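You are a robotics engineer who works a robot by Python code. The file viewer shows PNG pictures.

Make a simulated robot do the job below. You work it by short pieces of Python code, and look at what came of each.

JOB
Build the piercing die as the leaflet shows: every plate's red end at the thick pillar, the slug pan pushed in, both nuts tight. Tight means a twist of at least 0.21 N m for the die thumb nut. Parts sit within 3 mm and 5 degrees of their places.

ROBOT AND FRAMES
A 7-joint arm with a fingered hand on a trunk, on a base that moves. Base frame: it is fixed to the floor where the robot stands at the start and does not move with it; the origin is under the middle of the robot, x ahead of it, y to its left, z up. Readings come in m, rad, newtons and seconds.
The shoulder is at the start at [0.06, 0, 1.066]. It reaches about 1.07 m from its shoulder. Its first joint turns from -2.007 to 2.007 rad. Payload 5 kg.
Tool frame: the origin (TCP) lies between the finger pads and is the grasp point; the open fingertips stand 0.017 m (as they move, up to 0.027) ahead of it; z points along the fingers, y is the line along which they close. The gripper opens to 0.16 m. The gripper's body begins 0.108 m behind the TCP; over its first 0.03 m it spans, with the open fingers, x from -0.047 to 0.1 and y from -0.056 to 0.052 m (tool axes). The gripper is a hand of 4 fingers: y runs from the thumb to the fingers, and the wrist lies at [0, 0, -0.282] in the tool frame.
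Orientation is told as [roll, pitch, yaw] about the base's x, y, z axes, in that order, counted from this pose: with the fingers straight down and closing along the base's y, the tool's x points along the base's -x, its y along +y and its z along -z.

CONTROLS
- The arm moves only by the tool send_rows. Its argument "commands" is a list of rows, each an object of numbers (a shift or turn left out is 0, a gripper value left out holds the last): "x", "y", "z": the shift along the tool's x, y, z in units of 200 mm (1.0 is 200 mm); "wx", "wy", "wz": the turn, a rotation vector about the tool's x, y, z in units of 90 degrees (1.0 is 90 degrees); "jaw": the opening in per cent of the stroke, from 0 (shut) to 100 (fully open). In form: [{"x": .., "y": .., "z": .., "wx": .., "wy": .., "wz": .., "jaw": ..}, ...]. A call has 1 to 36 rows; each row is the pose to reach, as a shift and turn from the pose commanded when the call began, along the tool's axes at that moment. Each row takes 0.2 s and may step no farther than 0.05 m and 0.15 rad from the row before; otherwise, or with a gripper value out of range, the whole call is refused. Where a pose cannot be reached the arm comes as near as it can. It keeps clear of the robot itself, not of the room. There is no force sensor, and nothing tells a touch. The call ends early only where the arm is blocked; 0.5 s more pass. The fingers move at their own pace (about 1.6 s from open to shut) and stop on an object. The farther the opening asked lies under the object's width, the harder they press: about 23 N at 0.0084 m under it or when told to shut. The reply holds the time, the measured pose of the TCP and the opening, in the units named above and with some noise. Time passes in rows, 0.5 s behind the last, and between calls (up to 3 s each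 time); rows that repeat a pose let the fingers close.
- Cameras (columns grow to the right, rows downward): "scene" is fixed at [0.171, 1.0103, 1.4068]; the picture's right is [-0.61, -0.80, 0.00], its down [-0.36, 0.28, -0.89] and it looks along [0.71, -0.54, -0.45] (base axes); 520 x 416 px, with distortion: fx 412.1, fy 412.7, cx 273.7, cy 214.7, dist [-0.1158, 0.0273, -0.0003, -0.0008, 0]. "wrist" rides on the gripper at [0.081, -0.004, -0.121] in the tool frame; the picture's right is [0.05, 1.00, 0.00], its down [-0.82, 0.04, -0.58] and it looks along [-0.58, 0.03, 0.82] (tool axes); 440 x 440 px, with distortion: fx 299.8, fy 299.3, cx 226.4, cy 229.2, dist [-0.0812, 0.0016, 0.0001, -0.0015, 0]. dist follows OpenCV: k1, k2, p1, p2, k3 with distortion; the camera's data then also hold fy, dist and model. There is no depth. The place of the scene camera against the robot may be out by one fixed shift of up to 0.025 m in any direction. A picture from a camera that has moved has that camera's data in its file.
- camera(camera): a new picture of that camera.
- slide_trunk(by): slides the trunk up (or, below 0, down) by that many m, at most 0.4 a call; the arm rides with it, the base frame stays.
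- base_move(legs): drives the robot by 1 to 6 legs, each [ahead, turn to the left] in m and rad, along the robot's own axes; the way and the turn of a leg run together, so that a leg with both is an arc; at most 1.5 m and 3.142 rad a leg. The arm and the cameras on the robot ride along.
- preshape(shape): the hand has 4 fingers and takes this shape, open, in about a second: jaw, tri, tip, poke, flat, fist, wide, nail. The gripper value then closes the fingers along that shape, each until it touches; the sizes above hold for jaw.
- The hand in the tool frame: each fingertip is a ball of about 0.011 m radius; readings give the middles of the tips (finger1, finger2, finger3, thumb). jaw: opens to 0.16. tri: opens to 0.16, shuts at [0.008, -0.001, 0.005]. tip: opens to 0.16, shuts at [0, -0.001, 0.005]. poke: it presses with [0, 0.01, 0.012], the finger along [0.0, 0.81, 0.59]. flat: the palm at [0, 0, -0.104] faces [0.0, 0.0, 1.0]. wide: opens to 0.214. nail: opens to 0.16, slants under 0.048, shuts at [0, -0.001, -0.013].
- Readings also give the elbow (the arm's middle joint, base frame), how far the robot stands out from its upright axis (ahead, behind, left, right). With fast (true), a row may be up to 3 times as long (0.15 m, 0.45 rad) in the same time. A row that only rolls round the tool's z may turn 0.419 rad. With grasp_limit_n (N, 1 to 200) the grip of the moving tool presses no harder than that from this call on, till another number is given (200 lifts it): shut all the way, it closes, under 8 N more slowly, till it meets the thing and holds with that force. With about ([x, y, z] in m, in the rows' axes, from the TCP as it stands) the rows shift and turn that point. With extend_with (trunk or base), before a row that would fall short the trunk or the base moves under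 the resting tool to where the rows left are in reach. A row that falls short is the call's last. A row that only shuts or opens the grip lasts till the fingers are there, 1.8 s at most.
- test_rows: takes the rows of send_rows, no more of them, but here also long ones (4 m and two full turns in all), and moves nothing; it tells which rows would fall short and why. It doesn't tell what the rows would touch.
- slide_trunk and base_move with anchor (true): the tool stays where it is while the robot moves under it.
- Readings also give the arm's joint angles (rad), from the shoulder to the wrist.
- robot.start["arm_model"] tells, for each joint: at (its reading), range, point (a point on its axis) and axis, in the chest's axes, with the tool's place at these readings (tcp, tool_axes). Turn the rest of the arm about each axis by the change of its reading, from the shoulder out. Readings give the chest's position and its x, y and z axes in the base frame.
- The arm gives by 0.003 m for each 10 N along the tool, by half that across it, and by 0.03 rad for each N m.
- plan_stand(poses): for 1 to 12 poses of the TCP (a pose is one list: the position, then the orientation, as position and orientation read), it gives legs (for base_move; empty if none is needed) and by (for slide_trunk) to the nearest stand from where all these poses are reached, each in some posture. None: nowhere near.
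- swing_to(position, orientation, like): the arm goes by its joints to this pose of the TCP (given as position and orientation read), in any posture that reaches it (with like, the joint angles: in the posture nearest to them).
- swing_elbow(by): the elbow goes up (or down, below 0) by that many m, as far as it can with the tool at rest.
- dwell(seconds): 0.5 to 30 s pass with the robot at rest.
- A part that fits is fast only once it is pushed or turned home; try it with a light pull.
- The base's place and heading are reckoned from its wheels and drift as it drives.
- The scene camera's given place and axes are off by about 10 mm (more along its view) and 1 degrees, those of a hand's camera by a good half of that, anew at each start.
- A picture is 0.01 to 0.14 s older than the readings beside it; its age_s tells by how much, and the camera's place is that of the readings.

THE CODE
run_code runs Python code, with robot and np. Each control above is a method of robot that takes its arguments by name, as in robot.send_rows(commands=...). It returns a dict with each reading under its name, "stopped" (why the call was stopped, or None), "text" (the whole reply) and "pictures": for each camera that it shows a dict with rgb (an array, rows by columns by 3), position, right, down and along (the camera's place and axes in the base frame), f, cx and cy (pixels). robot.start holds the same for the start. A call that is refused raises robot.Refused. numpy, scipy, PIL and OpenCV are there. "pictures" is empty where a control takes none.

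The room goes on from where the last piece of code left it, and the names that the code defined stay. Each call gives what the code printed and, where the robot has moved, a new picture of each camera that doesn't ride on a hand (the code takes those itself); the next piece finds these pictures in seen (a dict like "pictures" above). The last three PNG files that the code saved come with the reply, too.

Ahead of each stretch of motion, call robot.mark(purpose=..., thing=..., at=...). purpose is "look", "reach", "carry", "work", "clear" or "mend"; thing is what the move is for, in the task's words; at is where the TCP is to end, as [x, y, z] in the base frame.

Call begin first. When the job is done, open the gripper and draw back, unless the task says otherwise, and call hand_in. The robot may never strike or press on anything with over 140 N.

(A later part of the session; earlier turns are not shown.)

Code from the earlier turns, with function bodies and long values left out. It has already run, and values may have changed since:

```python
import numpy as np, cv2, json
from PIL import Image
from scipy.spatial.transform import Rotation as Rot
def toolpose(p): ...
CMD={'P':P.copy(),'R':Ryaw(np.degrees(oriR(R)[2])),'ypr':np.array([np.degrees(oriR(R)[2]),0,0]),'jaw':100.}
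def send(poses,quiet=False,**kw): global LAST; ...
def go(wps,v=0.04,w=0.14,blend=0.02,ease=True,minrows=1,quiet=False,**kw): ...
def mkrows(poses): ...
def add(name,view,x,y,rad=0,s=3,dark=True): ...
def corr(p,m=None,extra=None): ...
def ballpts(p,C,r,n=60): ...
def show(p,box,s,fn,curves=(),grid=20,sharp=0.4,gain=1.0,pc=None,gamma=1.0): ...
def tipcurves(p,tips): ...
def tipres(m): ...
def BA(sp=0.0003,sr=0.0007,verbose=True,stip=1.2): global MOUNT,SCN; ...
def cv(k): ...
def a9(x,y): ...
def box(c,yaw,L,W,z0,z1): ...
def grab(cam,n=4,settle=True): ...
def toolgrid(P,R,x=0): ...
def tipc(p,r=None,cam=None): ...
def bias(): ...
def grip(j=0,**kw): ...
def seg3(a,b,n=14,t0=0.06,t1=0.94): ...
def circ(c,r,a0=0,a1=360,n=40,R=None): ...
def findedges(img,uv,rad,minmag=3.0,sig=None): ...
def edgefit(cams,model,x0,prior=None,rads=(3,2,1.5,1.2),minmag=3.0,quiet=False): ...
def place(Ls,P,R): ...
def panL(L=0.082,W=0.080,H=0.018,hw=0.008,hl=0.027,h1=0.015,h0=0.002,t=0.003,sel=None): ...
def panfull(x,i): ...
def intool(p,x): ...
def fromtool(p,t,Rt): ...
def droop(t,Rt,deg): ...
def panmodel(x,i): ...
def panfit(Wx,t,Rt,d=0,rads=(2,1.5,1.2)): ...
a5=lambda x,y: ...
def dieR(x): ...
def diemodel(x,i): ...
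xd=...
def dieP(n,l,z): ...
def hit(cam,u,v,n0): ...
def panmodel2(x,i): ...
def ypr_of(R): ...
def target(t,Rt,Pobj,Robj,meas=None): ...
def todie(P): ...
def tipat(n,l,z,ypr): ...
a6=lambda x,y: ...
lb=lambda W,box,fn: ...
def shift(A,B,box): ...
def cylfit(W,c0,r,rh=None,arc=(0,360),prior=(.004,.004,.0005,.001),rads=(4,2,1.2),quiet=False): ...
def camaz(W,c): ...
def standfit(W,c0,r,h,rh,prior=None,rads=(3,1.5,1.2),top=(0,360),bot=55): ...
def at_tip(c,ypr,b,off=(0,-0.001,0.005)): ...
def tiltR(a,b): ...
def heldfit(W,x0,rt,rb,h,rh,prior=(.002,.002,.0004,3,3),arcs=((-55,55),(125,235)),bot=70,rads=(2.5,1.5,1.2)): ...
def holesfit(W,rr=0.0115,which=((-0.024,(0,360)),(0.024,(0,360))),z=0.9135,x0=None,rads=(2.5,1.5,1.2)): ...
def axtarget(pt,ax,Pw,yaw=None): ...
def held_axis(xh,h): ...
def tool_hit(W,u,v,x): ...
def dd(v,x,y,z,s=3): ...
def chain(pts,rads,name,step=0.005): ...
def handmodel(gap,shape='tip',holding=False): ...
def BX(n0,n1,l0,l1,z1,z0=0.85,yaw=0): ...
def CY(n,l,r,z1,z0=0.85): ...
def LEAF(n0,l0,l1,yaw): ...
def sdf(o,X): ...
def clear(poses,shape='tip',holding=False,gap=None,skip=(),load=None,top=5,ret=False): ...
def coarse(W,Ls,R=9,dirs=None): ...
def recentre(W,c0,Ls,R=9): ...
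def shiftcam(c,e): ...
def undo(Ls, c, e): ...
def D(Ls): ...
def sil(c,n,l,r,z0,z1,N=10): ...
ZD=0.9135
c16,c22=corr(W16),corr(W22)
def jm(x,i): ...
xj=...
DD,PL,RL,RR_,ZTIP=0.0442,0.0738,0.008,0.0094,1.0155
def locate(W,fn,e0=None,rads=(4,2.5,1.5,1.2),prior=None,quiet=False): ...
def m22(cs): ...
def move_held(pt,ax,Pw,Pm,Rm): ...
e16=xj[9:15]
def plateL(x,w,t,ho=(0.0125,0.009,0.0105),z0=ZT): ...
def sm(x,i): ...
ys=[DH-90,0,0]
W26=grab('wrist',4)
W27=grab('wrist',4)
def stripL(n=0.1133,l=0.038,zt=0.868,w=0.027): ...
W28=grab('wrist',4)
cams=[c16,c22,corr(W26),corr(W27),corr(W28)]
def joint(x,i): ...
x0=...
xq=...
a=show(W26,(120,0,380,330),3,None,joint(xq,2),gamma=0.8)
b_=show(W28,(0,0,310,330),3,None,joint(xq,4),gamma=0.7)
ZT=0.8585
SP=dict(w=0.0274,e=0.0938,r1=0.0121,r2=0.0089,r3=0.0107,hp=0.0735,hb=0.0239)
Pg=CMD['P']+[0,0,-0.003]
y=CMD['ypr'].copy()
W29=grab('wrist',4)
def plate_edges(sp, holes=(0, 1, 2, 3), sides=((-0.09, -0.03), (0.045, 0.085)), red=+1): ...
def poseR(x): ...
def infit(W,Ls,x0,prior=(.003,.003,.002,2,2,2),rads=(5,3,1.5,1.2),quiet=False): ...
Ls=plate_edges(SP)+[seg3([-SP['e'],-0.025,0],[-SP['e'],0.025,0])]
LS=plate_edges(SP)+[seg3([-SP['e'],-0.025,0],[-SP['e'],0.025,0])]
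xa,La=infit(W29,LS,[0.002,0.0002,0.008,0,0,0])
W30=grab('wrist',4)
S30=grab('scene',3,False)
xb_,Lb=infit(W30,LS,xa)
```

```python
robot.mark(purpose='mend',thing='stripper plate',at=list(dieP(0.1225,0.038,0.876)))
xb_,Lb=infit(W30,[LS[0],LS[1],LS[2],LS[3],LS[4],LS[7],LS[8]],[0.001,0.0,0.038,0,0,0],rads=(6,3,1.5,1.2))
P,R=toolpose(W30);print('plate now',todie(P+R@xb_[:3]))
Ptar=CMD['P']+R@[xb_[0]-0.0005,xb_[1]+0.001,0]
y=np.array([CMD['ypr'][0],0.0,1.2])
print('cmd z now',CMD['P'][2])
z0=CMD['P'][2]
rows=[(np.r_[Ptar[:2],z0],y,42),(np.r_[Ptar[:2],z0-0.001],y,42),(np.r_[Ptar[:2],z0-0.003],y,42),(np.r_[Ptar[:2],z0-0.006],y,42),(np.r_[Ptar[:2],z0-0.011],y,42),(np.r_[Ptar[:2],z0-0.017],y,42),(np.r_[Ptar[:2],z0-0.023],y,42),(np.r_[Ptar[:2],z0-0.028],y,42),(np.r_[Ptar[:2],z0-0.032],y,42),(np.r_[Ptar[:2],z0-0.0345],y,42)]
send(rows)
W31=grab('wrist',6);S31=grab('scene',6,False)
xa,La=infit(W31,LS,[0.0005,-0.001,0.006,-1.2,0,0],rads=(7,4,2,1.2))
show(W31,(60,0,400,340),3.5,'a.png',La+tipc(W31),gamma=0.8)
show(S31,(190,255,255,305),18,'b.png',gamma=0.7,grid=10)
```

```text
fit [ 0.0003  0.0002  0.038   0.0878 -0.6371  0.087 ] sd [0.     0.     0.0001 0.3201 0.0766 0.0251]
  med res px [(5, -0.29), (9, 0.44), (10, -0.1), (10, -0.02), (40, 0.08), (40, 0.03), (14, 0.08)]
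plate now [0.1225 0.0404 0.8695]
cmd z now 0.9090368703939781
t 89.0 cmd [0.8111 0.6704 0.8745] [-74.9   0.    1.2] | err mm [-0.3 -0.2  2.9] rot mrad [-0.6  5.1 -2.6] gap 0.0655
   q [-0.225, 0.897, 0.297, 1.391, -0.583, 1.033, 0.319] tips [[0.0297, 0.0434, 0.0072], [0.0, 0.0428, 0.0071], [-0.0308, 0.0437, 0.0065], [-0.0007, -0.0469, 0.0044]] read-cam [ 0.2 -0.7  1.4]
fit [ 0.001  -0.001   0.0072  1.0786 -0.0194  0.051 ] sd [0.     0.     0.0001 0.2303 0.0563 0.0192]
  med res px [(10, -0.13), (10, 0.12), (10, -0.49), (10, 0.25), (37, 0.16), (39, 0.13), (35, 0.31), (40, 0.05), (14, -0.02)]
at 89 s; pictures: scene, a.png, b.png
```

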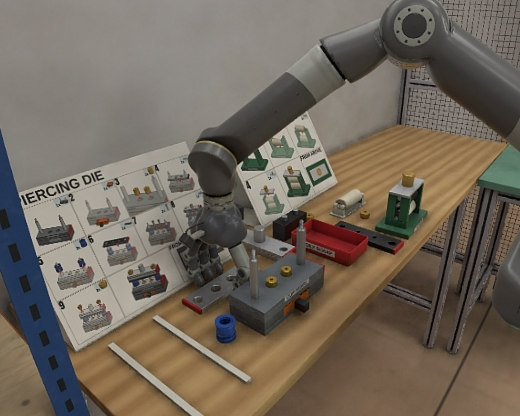

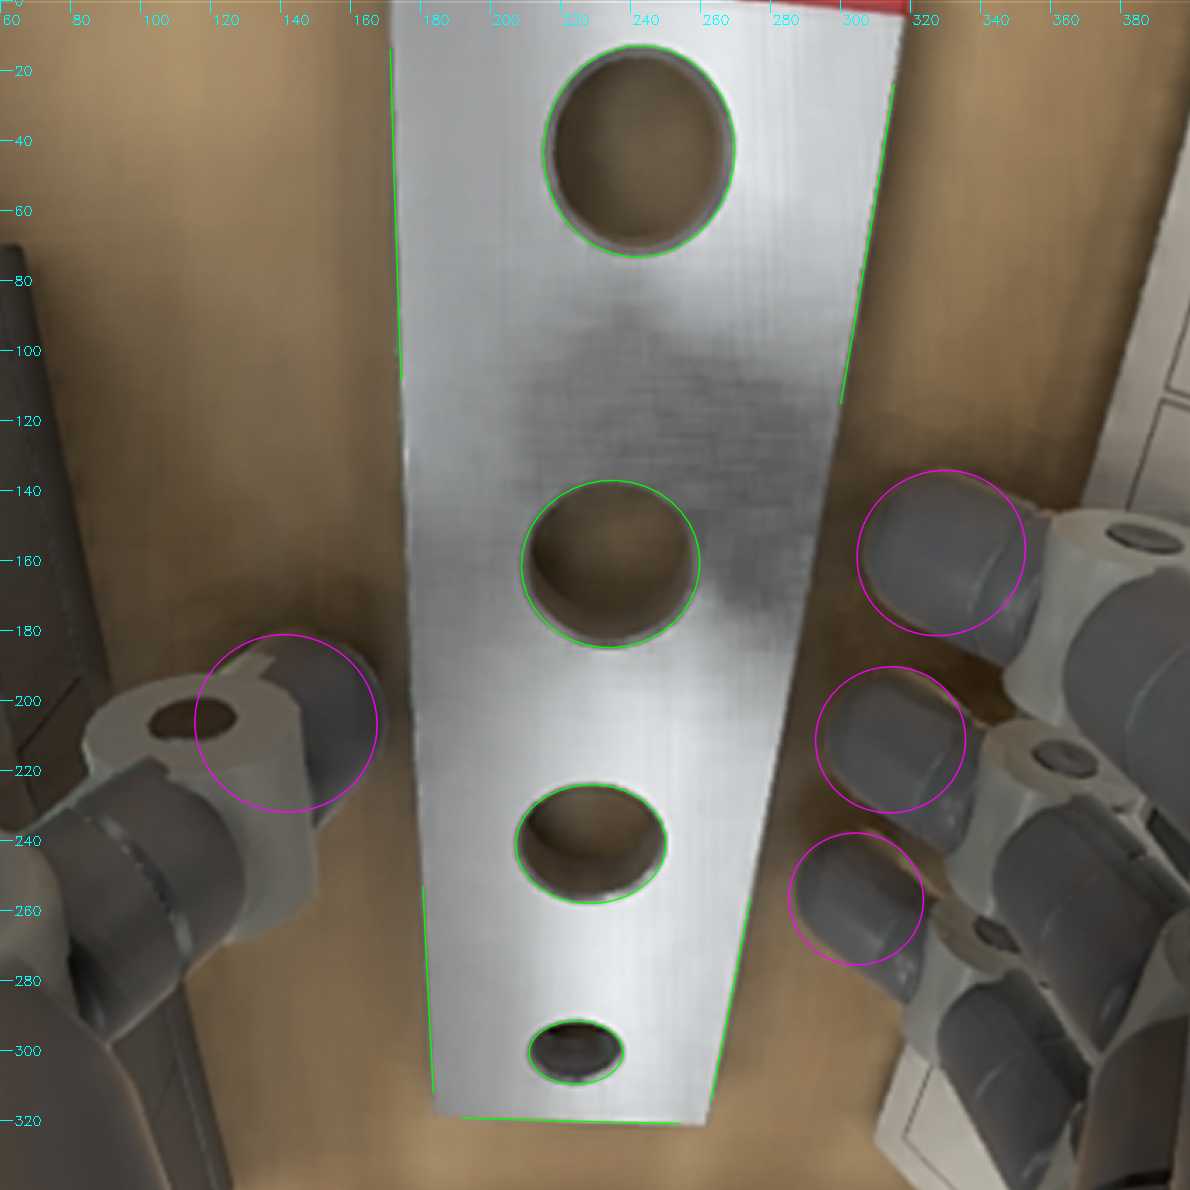

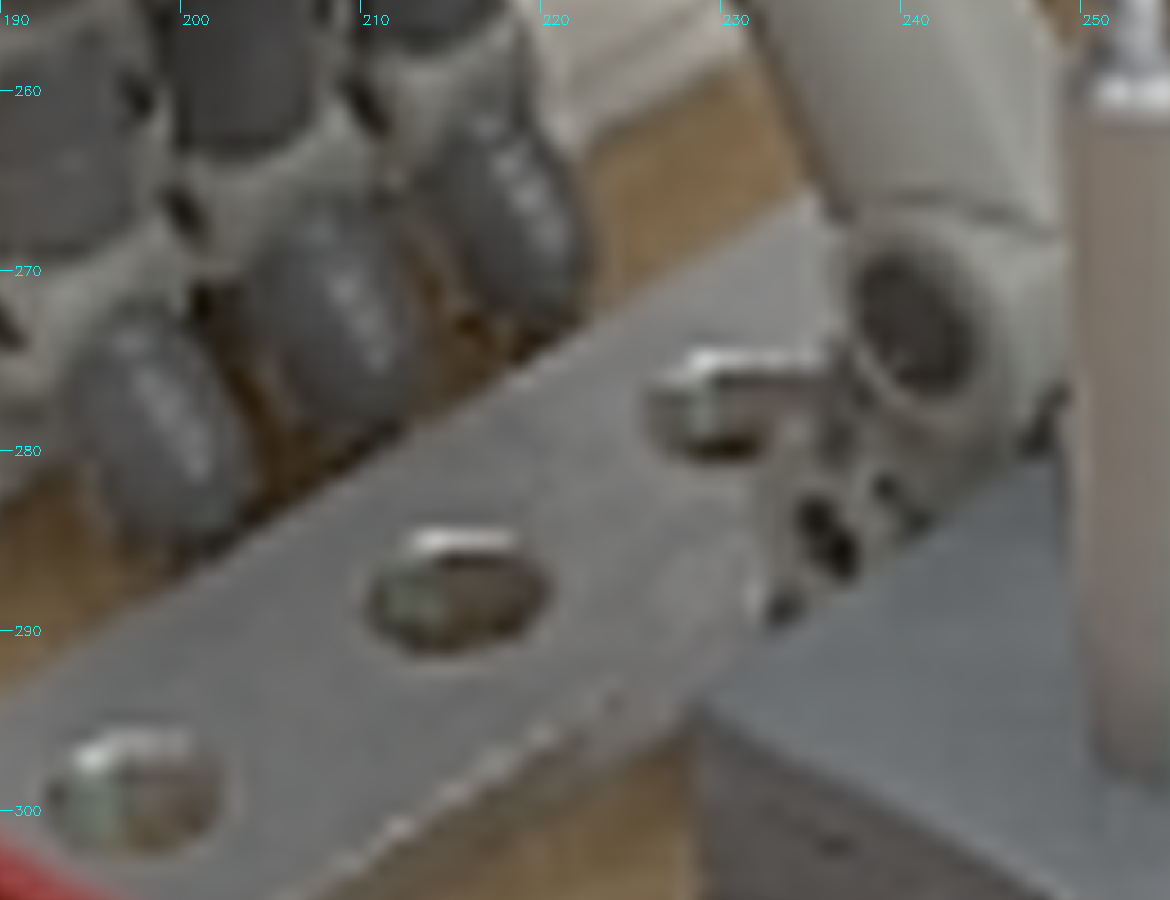

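```python
y=CMD['ypr'].copy();Pg=CMD['P'].copy()
send([(Pg+[0,0,0.001],y,0),(Pg+[0,0,0.0005],y,0),(Pg,y,0),(Pg,y,0)])
W32=grab('wrist',4)
xa,La=infit(W32,LS,xa,rads=(4,2,1.2))
send([(Pg+[0,0,d],y,0) for d in(0.002,0.004,0.0065,0.009,0.012)])
W33=grab('wrist',4);S33=grab('scene',4,False)
xb_,Lb=infit(W33,LS,xa)
show(W33,(60,0,400,340),3.5,'a.png',Lb+tipc(W33),gamma=0.8)
show(S33,(170,250,270,325),12,'b.png',gamma=0.7,grid=10)
```

```text
t 90.3 cmd [0.8111 0.6704 0.8745] [-74.9   0.    1.2] | err mm [-0.6 -1.5  4.3] rot mrad [-3.3 10.2 -3.4] gap 0.053
   q [-0.225, 0.901, 0.297, 1.386, -0.581, 1.042, 0.314] tips [[0.03, 0.0366, 0.007], [-0.0004, 0.0362, 0.0062], [-0.0301, 0.0362, 0.0067], [-0.0009, -0.0427, 0.0036]] read-cam [0.9 0.5 0.2]
fit [ 0.0012 -0.0014  0.0073  0.5509 -0.0057  0.0356] sd [0.     0.     0.0001 0.2322 0.0571 0.019 ]
  med res px [(10, -0.13), (10, 0.16), (10, -0.6), (10, 0.27), (38, 0.17), (40, 0.13), (37, 0.19), (40, 0.06), (14, 0.05)]
t 91.8 cmd [0.8111 0.6704 0.8865] [-74.9   0.    1.2] | err mm [ 0.3 -2.4  0.4] rot mrad [-4.1  3.7 -4.6] gap 0.0372
   q [-0.225, 0.881, 0.295, 1.395, -0.583, 1.047, 0.312] tips [[0.0301, 0.0262, 0.0046], [0.0, 0.0261, 0.0053], [-0.0304, 0.0274, 0.0043], [-0.0006, -0.0293, 0.002]] read-cam [1.  1.2 0.3]
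fit [ 0.002  -0.0019  0.0067 -0.7234 -0.4028 -0.052 ] sd [0.0001 0.0001 0.0001 0.6166 0.0887 0.0311]
  med res px [(9, -0.11), (3, -0.35), (10, 0.06), (10, -0.06), (19, 0.06), (9, 0.23), (16, -0.07), (20, -0.12), None]
at 92 s; pictures: scene, a.png, b.png
```

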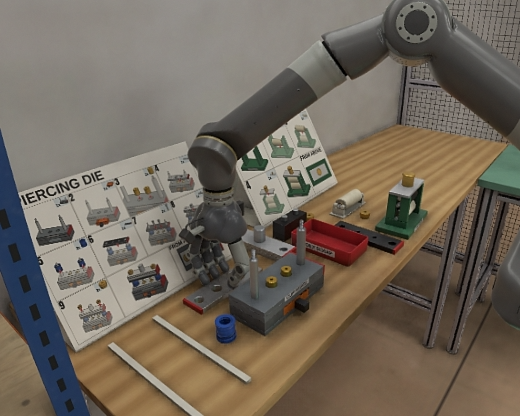

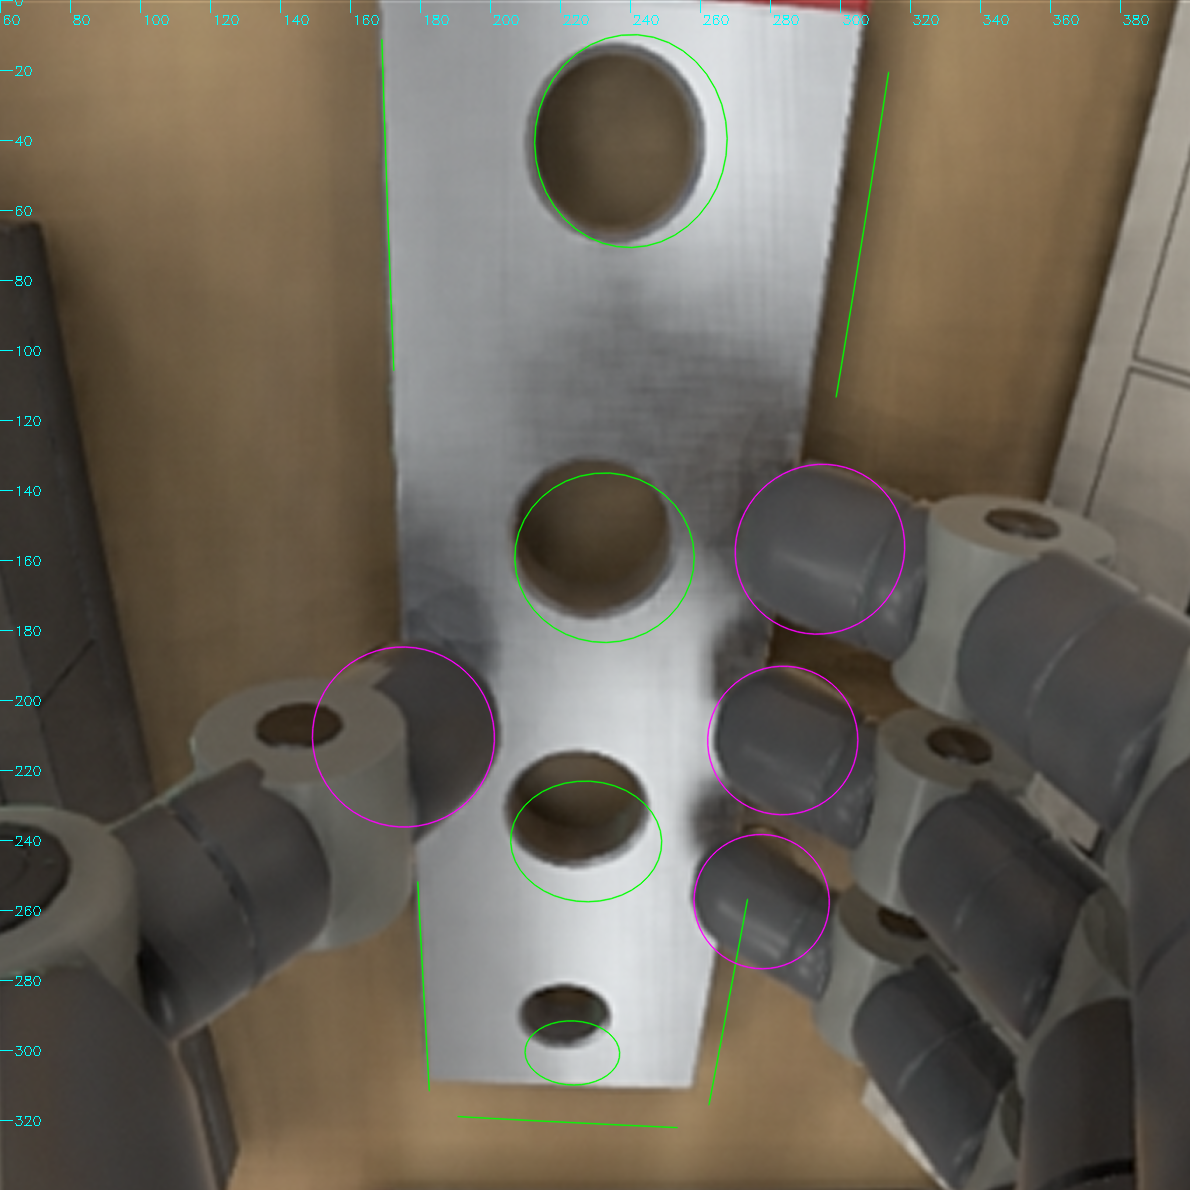

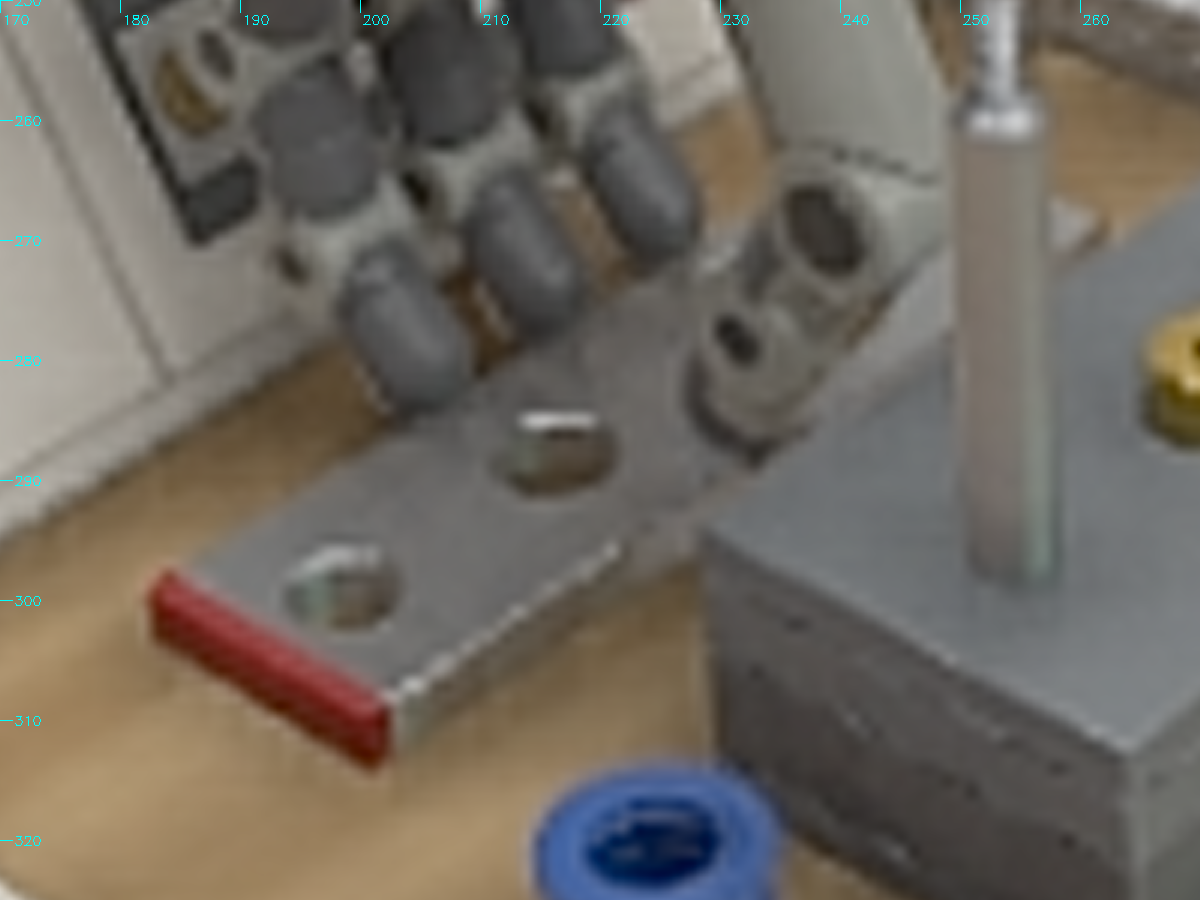

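```python
xb_,Lb=infit(W33,[LS[0],LS[1],LS[2],LS[3],LS[4],LS[7],LS[8]],[0.002,-0.003,0.0165,1,0,0],rads=(6,3,1.5,1.2))
P,R=toolpose(W33)
Ptar=CMD['P']+R@[xb_[0]-0.0005,xb_[1]+0.0005,0]
y=np.array([CMD['ypr'][0],0.0,1.0]);z0=CMD['P'][2]
rows=[(np.r_[Ptar[:2],z],y,39) for z in(z0+0.001,z0+0.001,z0,z0-0.002,0.881,0.8785,0.8772)]
send(rows)
W34=grab('wrist',4)
xa,La=infit(W34,LS,[0.0005,-0.001,0.0074,1.0,0,0],rads=(7,4,2,1.2))
Pg=CMD['P'].copy()
send([(Pg,y,0)]*4)
W35=grab('wrist',4)
xa,La=infit(W35,LS,xa,rads=(5,3,2,1.2))
show(W35,(100,100,360,300),5,'a.png',La+tipc(W35),gamma=0.8)
```

```text
fit [ 0.0014 -0.0035  0.0161  0.826  -0.0909 -0.0139] sd [0.     0.     0.0001 0.2746 0.0627 0.0212]
  med res px [(10, -0.1), (6, 0.26), (10, -0.14), (10, 0.04), (37, 0.1), (40, 0.09), (14, 0.03)]
t 93.3 cmd [0.808  0.6705 0.8772] [-74.9   0.    1. ] | err mm [0.7 0.1 1.2] rot mrad [-1.1 -1.3 -0.6] gap 0.062
   q [-0.229, 0.89, 0.293, 1.403, -0.579, 1.025, 0.326] tips [[0.0303, 0.0409, 0.0058], [0.0004, 0.0421, 0.0071], [-0.03, 0.0423, 0.005], [0.0001, -0.0441, 0.0043]] read-cam [ 0.4 -1.  -0.4]
fit [-0.0006 -0.0009  0.0073  1.0067  0.058   0.0582] sd [0.     0.     0.0001 0.2405 0.0607 0.0194]
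  med res px [(10, -0.13), (10, 0.12), (10, -0.46), (10, 0.21), (35, 0.17), (39, 0.11), (36, 0.3), (40, 0.07), (14, -0.04)]
t 95.1 cmd [0.808  0.6705 0.8772] [-74.9   0.    1. ] | err mm [ 0.7  0.6 -0.3] rot mrad [ 0.6  1.4 -1. ] gap 0.0507
   q [-0.23, 0.892, 0.293, 1.4, -0.579, 1.028, 0.325] tips [[0.03, 0.0354, 0.0055], [-0.0007, 0.0351, 0.0054], [-0.0295, 0.0352, 0.0056], [0.0, -0.0385, 0.0038]] read-cam [-0.3 -0.5  1.8]
fit [-0.0015 -0.0011  0.007   0.896   0.0121  0.0063] sd [0.     0.     0.0001 0.2307 0.0559 0.0194]
  med res px [(10, -0.12), (10, 0.16), (10, -0.39), (10, 0.19), (35, 0.16), (40, 0.1), (34, 0.3), (40, 0.08), (14, 0.03)]
at 95 s; pictures: scene, a.png
```

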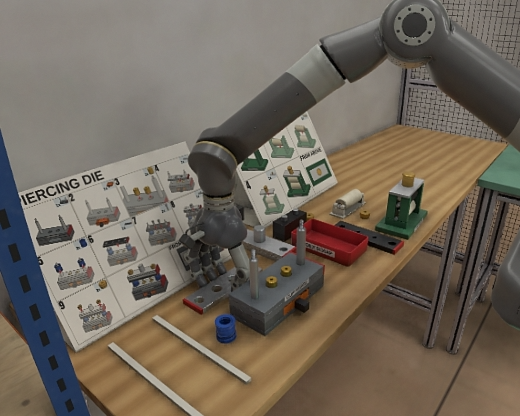

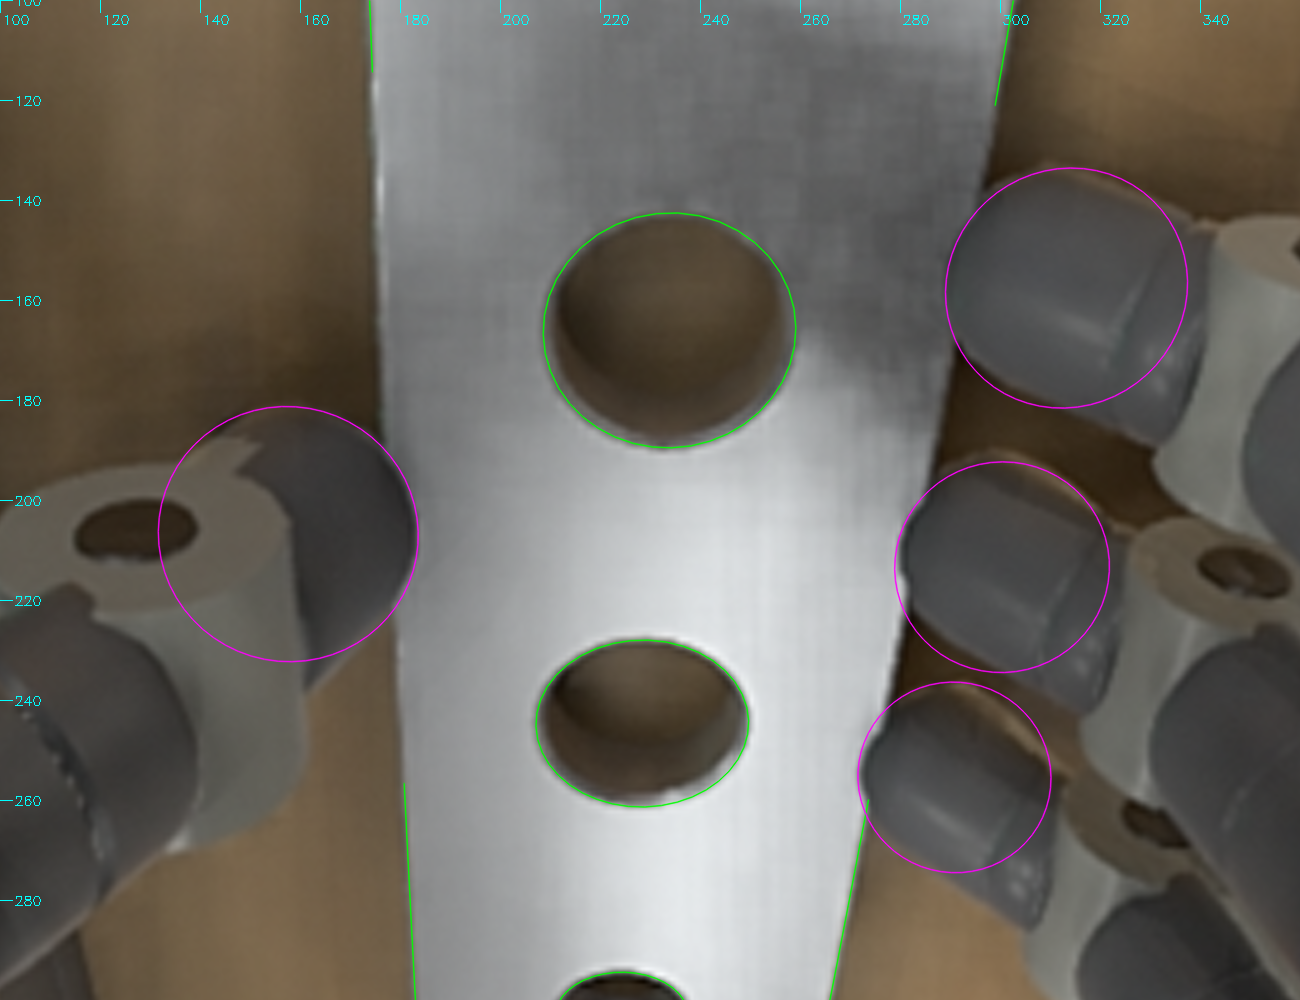

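```python
send([(Pg+[0,0,d],y,0) for d in(0.002,0.0045,0.007)])
W36=grab('wrist',2,False);S36=grab('scene',2,False)
xb_,Lb=infit(W36,LS,xa,rads=(6,4,2,1.2),prior=(.003,.003,.004,4,3,2))
show(W36,(100,0,360,330),4,'a.png',Lb+tipc(W36),gamma=0.8)
show(S36,(170,250,270,325),12,'b.png',gamma=0.7,grid=10)
```

```text
t 96.2 cmd [0.808  0.6705 0.8842] [-74.9   0.    1. ] | err mm [ 0.4 -0.6  2.5] rot mrad [-0.9 -0.9 -1. ] gap 0.0399
   q [-0.229, 0.878, 0.295, 1.405, -0.579, 1.035, 0.321] tips [[0.0292, 0.0273, 0.0057], [0.0002, 0.027, 0.0052], [-0.031, 0.0267, 0.0049], [-0.0006, -0.027, 0.0023]] read-cam [ 1.9  0.7 -0.3]
fit [-0.001  -0.0013  0.0108  1.0835 -4.0595 -0.7036] sd [0.     0.     0.0001 0.4888 0.0815 0.0289]
  med res px [(9, 0.02), (4, 0.35), (10, -0.09), (10, 0.31), (27, 0.16), (11, 0.61), (21, 0.35), (40, 0.13), (4, -0.16)]
at 96 s; pictures: scene, a.png, b.png
```

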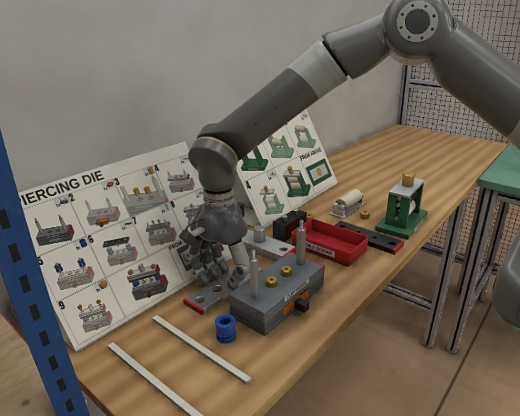

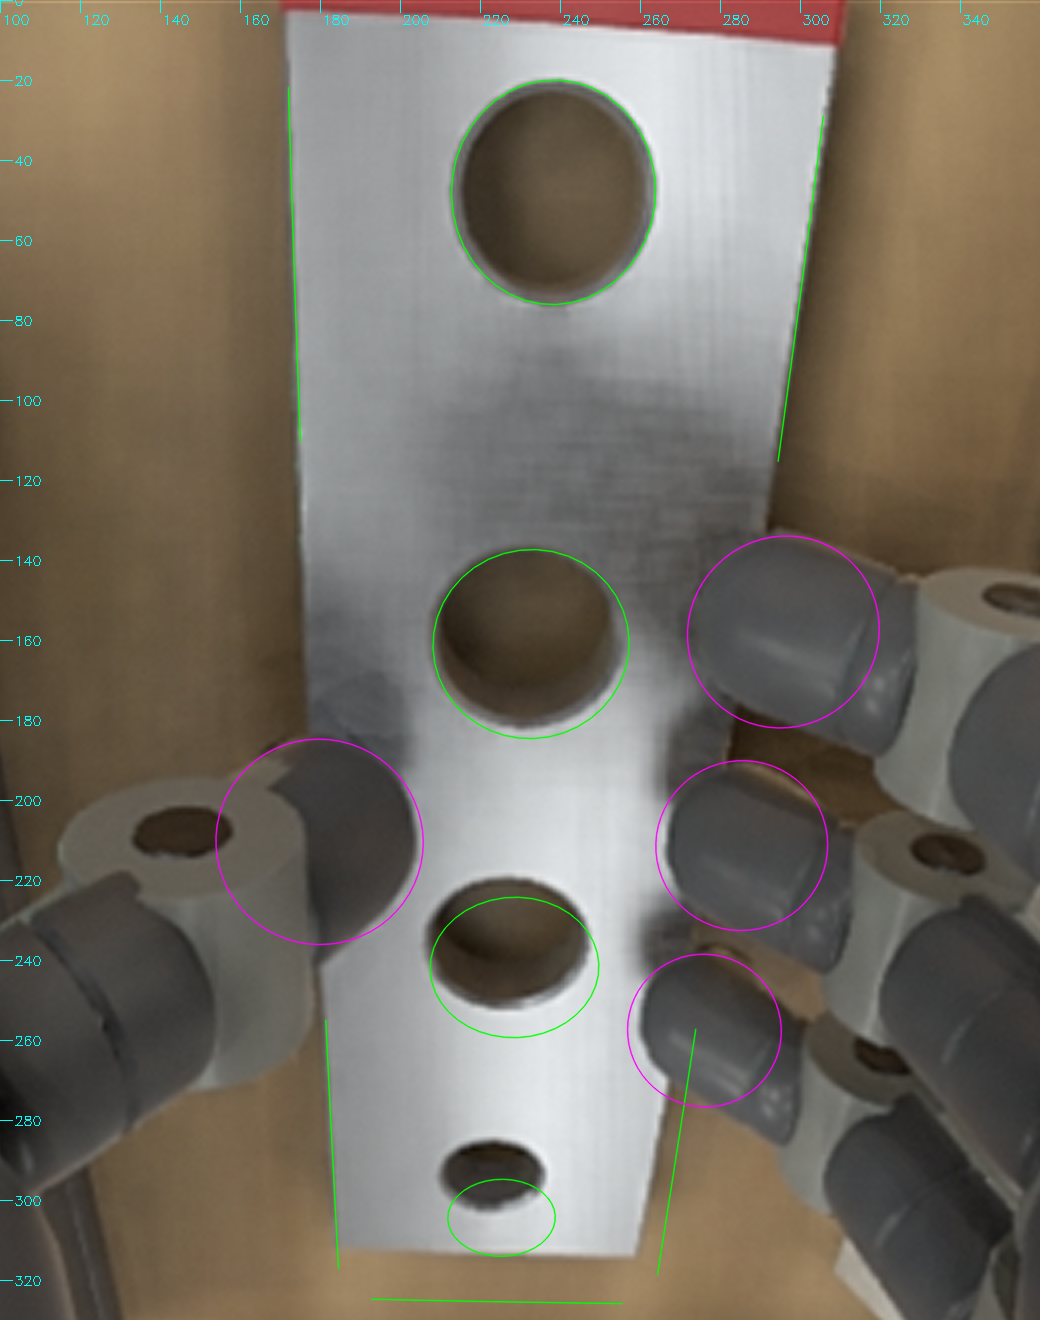

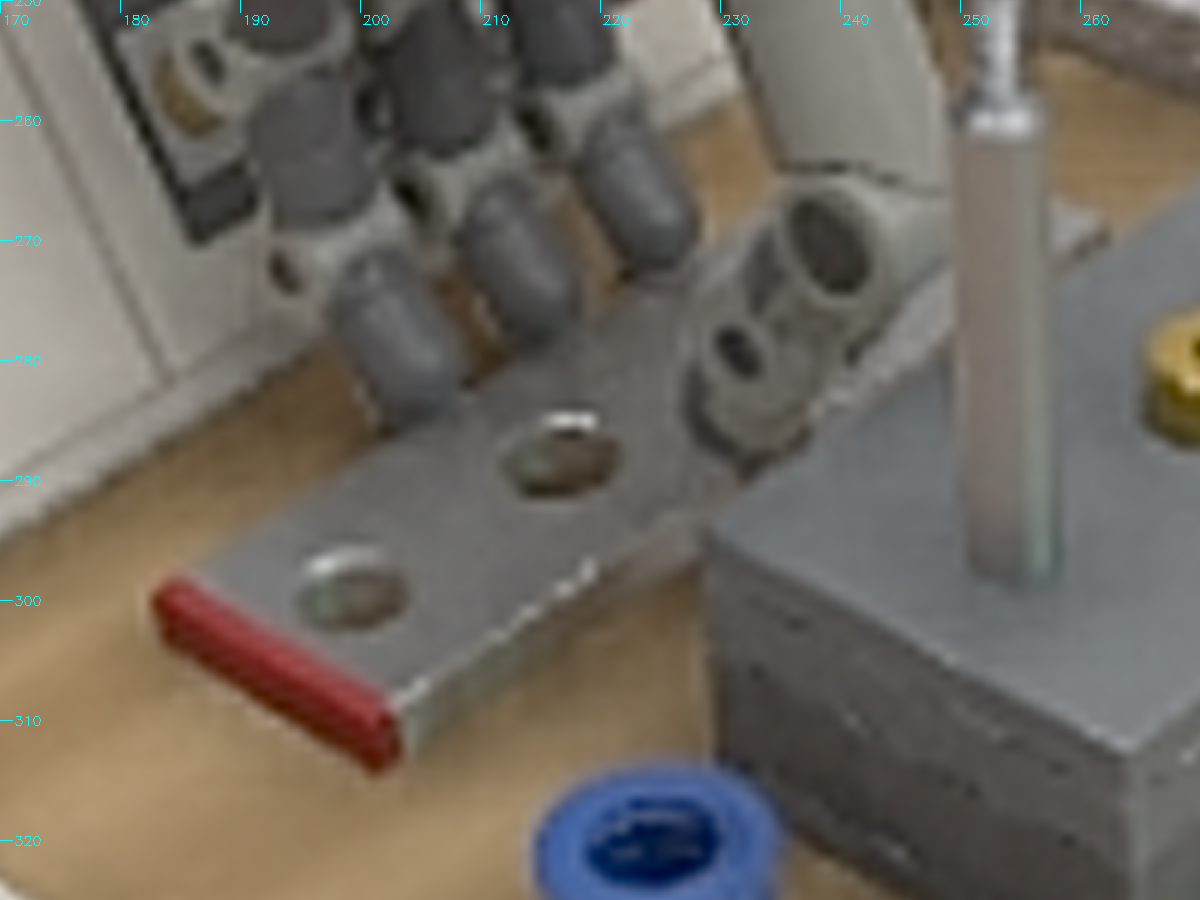

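```python
robot.mark(purpose='mend',thing='stripper plate',at=list(dieP(0.10,0.038,1.0)))
go([(CMD['P']+[0,0,0.02],ys,38),(dieP(0.10,0.038,1.0),ys,60)],v=0.035)
r=robot.preshape(shape='nail');LAST=r;CMD['jaw']=100.;print(r['fingertips'])
go([(dieP(0.115,0.038,0.985),ys,38)],v=0.004)
Wn1=grab('wrist',4);Sn1=grab('scene',6,False)
show(Wn1,(0,100,440,340),3.5,'a.png',tipc(Wn1),gamma=0.8)
show(Sn1,(170,170,280,270),11,'b.png',gamma=0.7,grid=10)
```

```text
t 97.7 cmd [0.7871 0.6637 1.    ] [-74.9   0.    0. ] | err mm [-1.4  1.4 -1.8] rot mrad [-5.3 -3.7 -2.3] gap 0.0941
   q [-0.206, 0.689, 0.337, 1.429, -0.595, 1.251, 0.234] tips [[0.0308, 0.0581, 0.0059], [-0.0002, 0.0574, 0.0074], [-0.0293, 0.0578, 0.0071], [-0.0007, -0.0591, 0.0035]] read-cam [ 2.6 -0.5  1.8]
[[0.0309, 0.1165, -0.0081], [-0.0001, 0.0903, 0.007], [-0.0297, 0.119, -0.0095], [0.0, -0.0891, 0.0052]]
t 100.5 cmd [0.8015 0.6676 0.985 ] [-74.9   0.    0. ] | err mm [-0.5 -0.4 -0.2] rot mrad [-4.  -2.8 -2.5] gap 0.0741
   q [-0.209, 0.738, 0.328, 1.381, -0.602, 1.253, 0.222] tips [[0.0304, 0.1216, -0.0125], [-0.001, 0.0405, 0.0001], [-0.03, 0.1253, -0.015], [0.0002, -0.0551, 0.004]] read-cam [ 2.6 -0.7  1.9]
at 101 s; pictures: scene, a.png, b.png
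```

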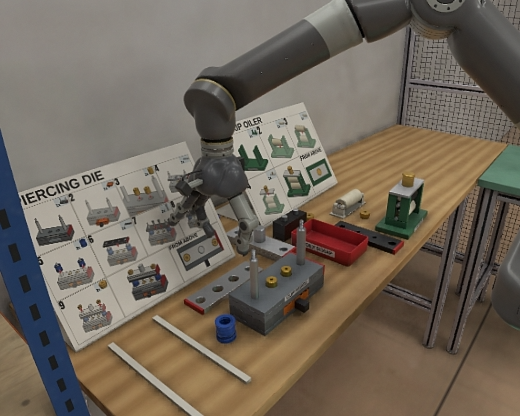

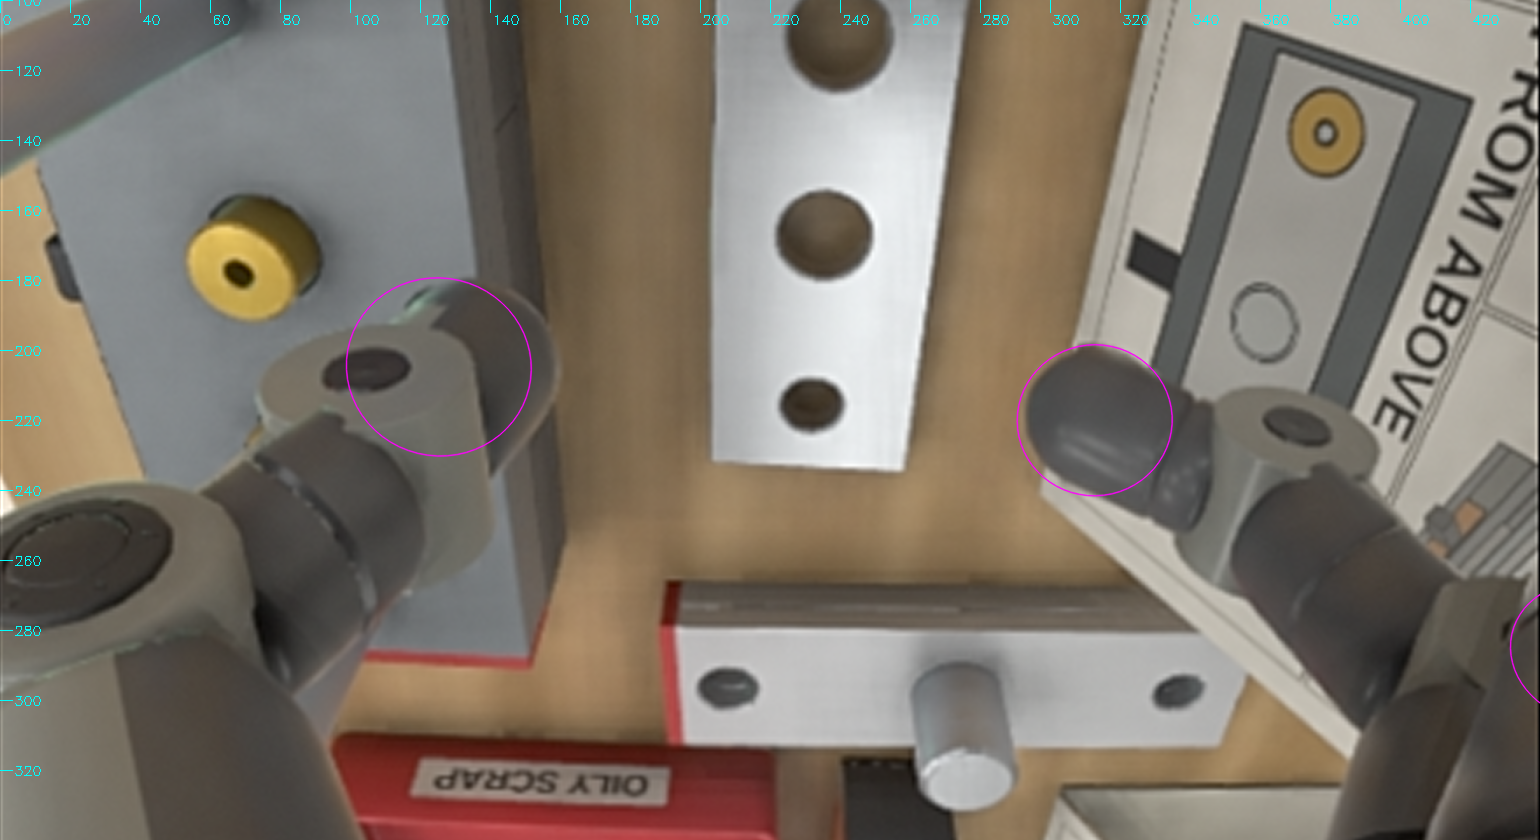

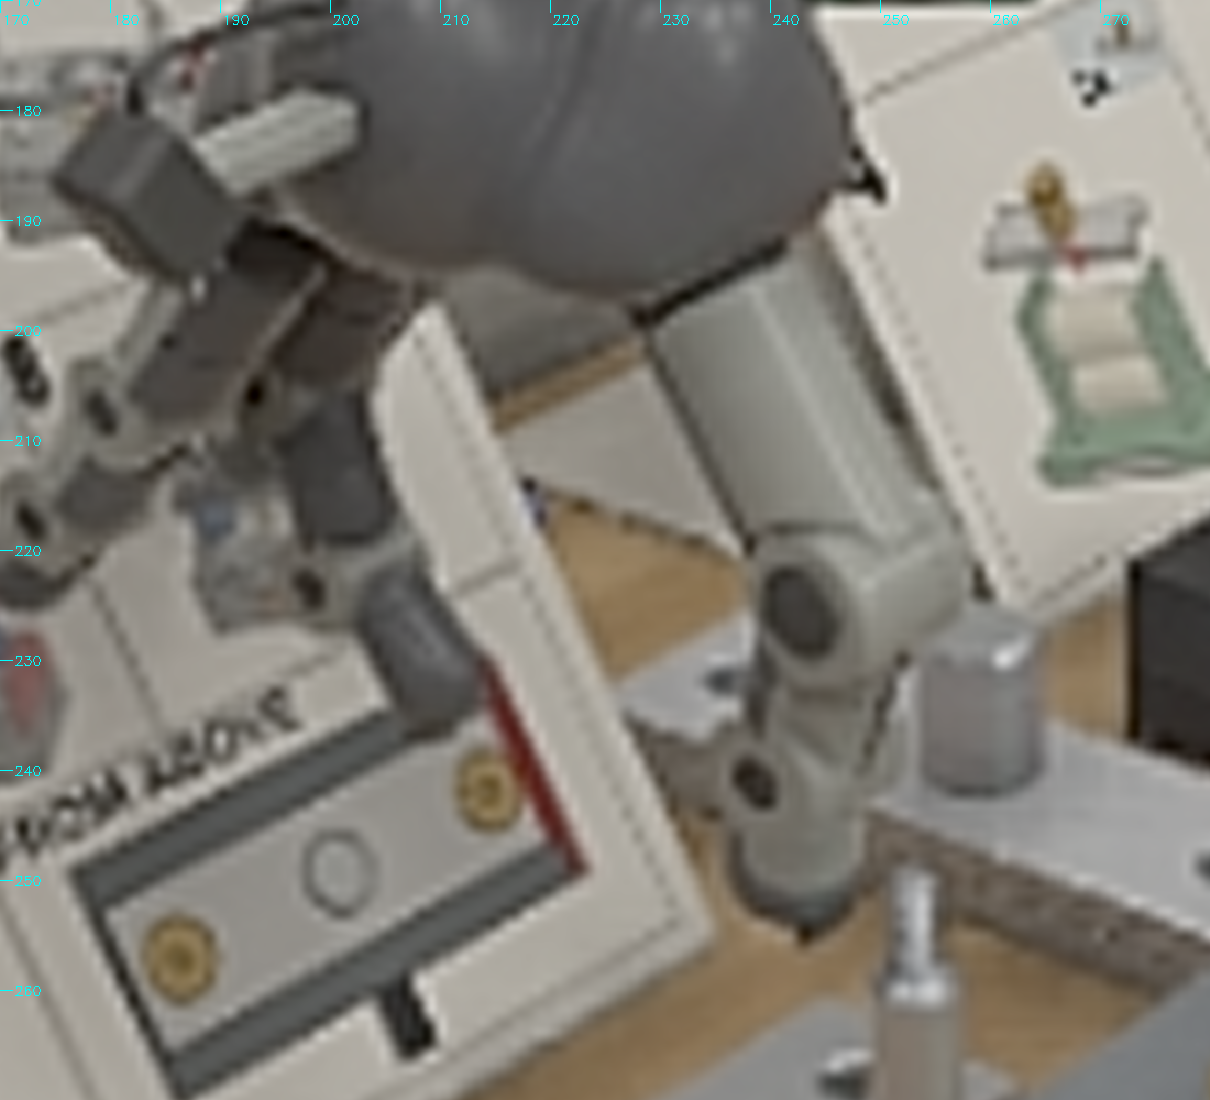

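```python
robot.mark(purpose='look',thing='stripper plate',at=list(CMD['P']))
NT={}
for j in(35,28):
    r=send([(CMD['P'].copy(),CMD['ypr'].copy(),j)]*2)
    NT[j]=(grab('wrist',6),grab('scene',8,False),r)
a=show(NT[35][0],(130,170,350,280),7,None,tipc(NT[35][0],NT[35][2]),gamma=0.7);b_=show(NT[28][0],(130,170,350,280),7,None,tipc(NT[28][0],NT[28][2]),gamma=0.7)
Image.fromarray(np.vstack([a,b_])).save('a.png')
show(NT[28][1],(195,205,260,260),20,'b.png',gamma=0.7,grid=10)
```

```text
t 101.7 cmd [0.8015 0.6676 0.985 ] [-74.9   0.    0. ] | err mm [-0.6 -0.4 -0.1] rot mrad [-3.9 -2.7 -2.4] gap 0.0555
   q [-0.209, 0.738, 0.328, 1.381, -0.602, 1.251, 0.222] tips [[0.0302, 0.1233, -0.0129], [-0.0007, 0.0375, -0.0059], [-0.0303, 0.1243, -0.015], [0.0001, -0.0408, -0.0081]] read-cam [ 2.6 -0.6  1.9]
t 103.0 cmd [0.8015 0.6676 0.985 ] [-74.9   0.    0. ] | err mm [-0.6 -0.4 -0.2] rot mrad [-3.9 -2.7 -2.4] gap 0.0425
   q [-0.209, 0.738, 0.328, 1.381, -0.602, 1.251, 0.222] tips [[0.0301, 0.1185, -0.0101], [-0.0001, 0.0329, -0.0109], [-0.0293, 0.1234, -0.0142], [0.0001, -0.0353, -0.0138]] read-cam [ 2.6 -0.6  1.9]
at 103 s; pictures: scene, a.png, b.png
```

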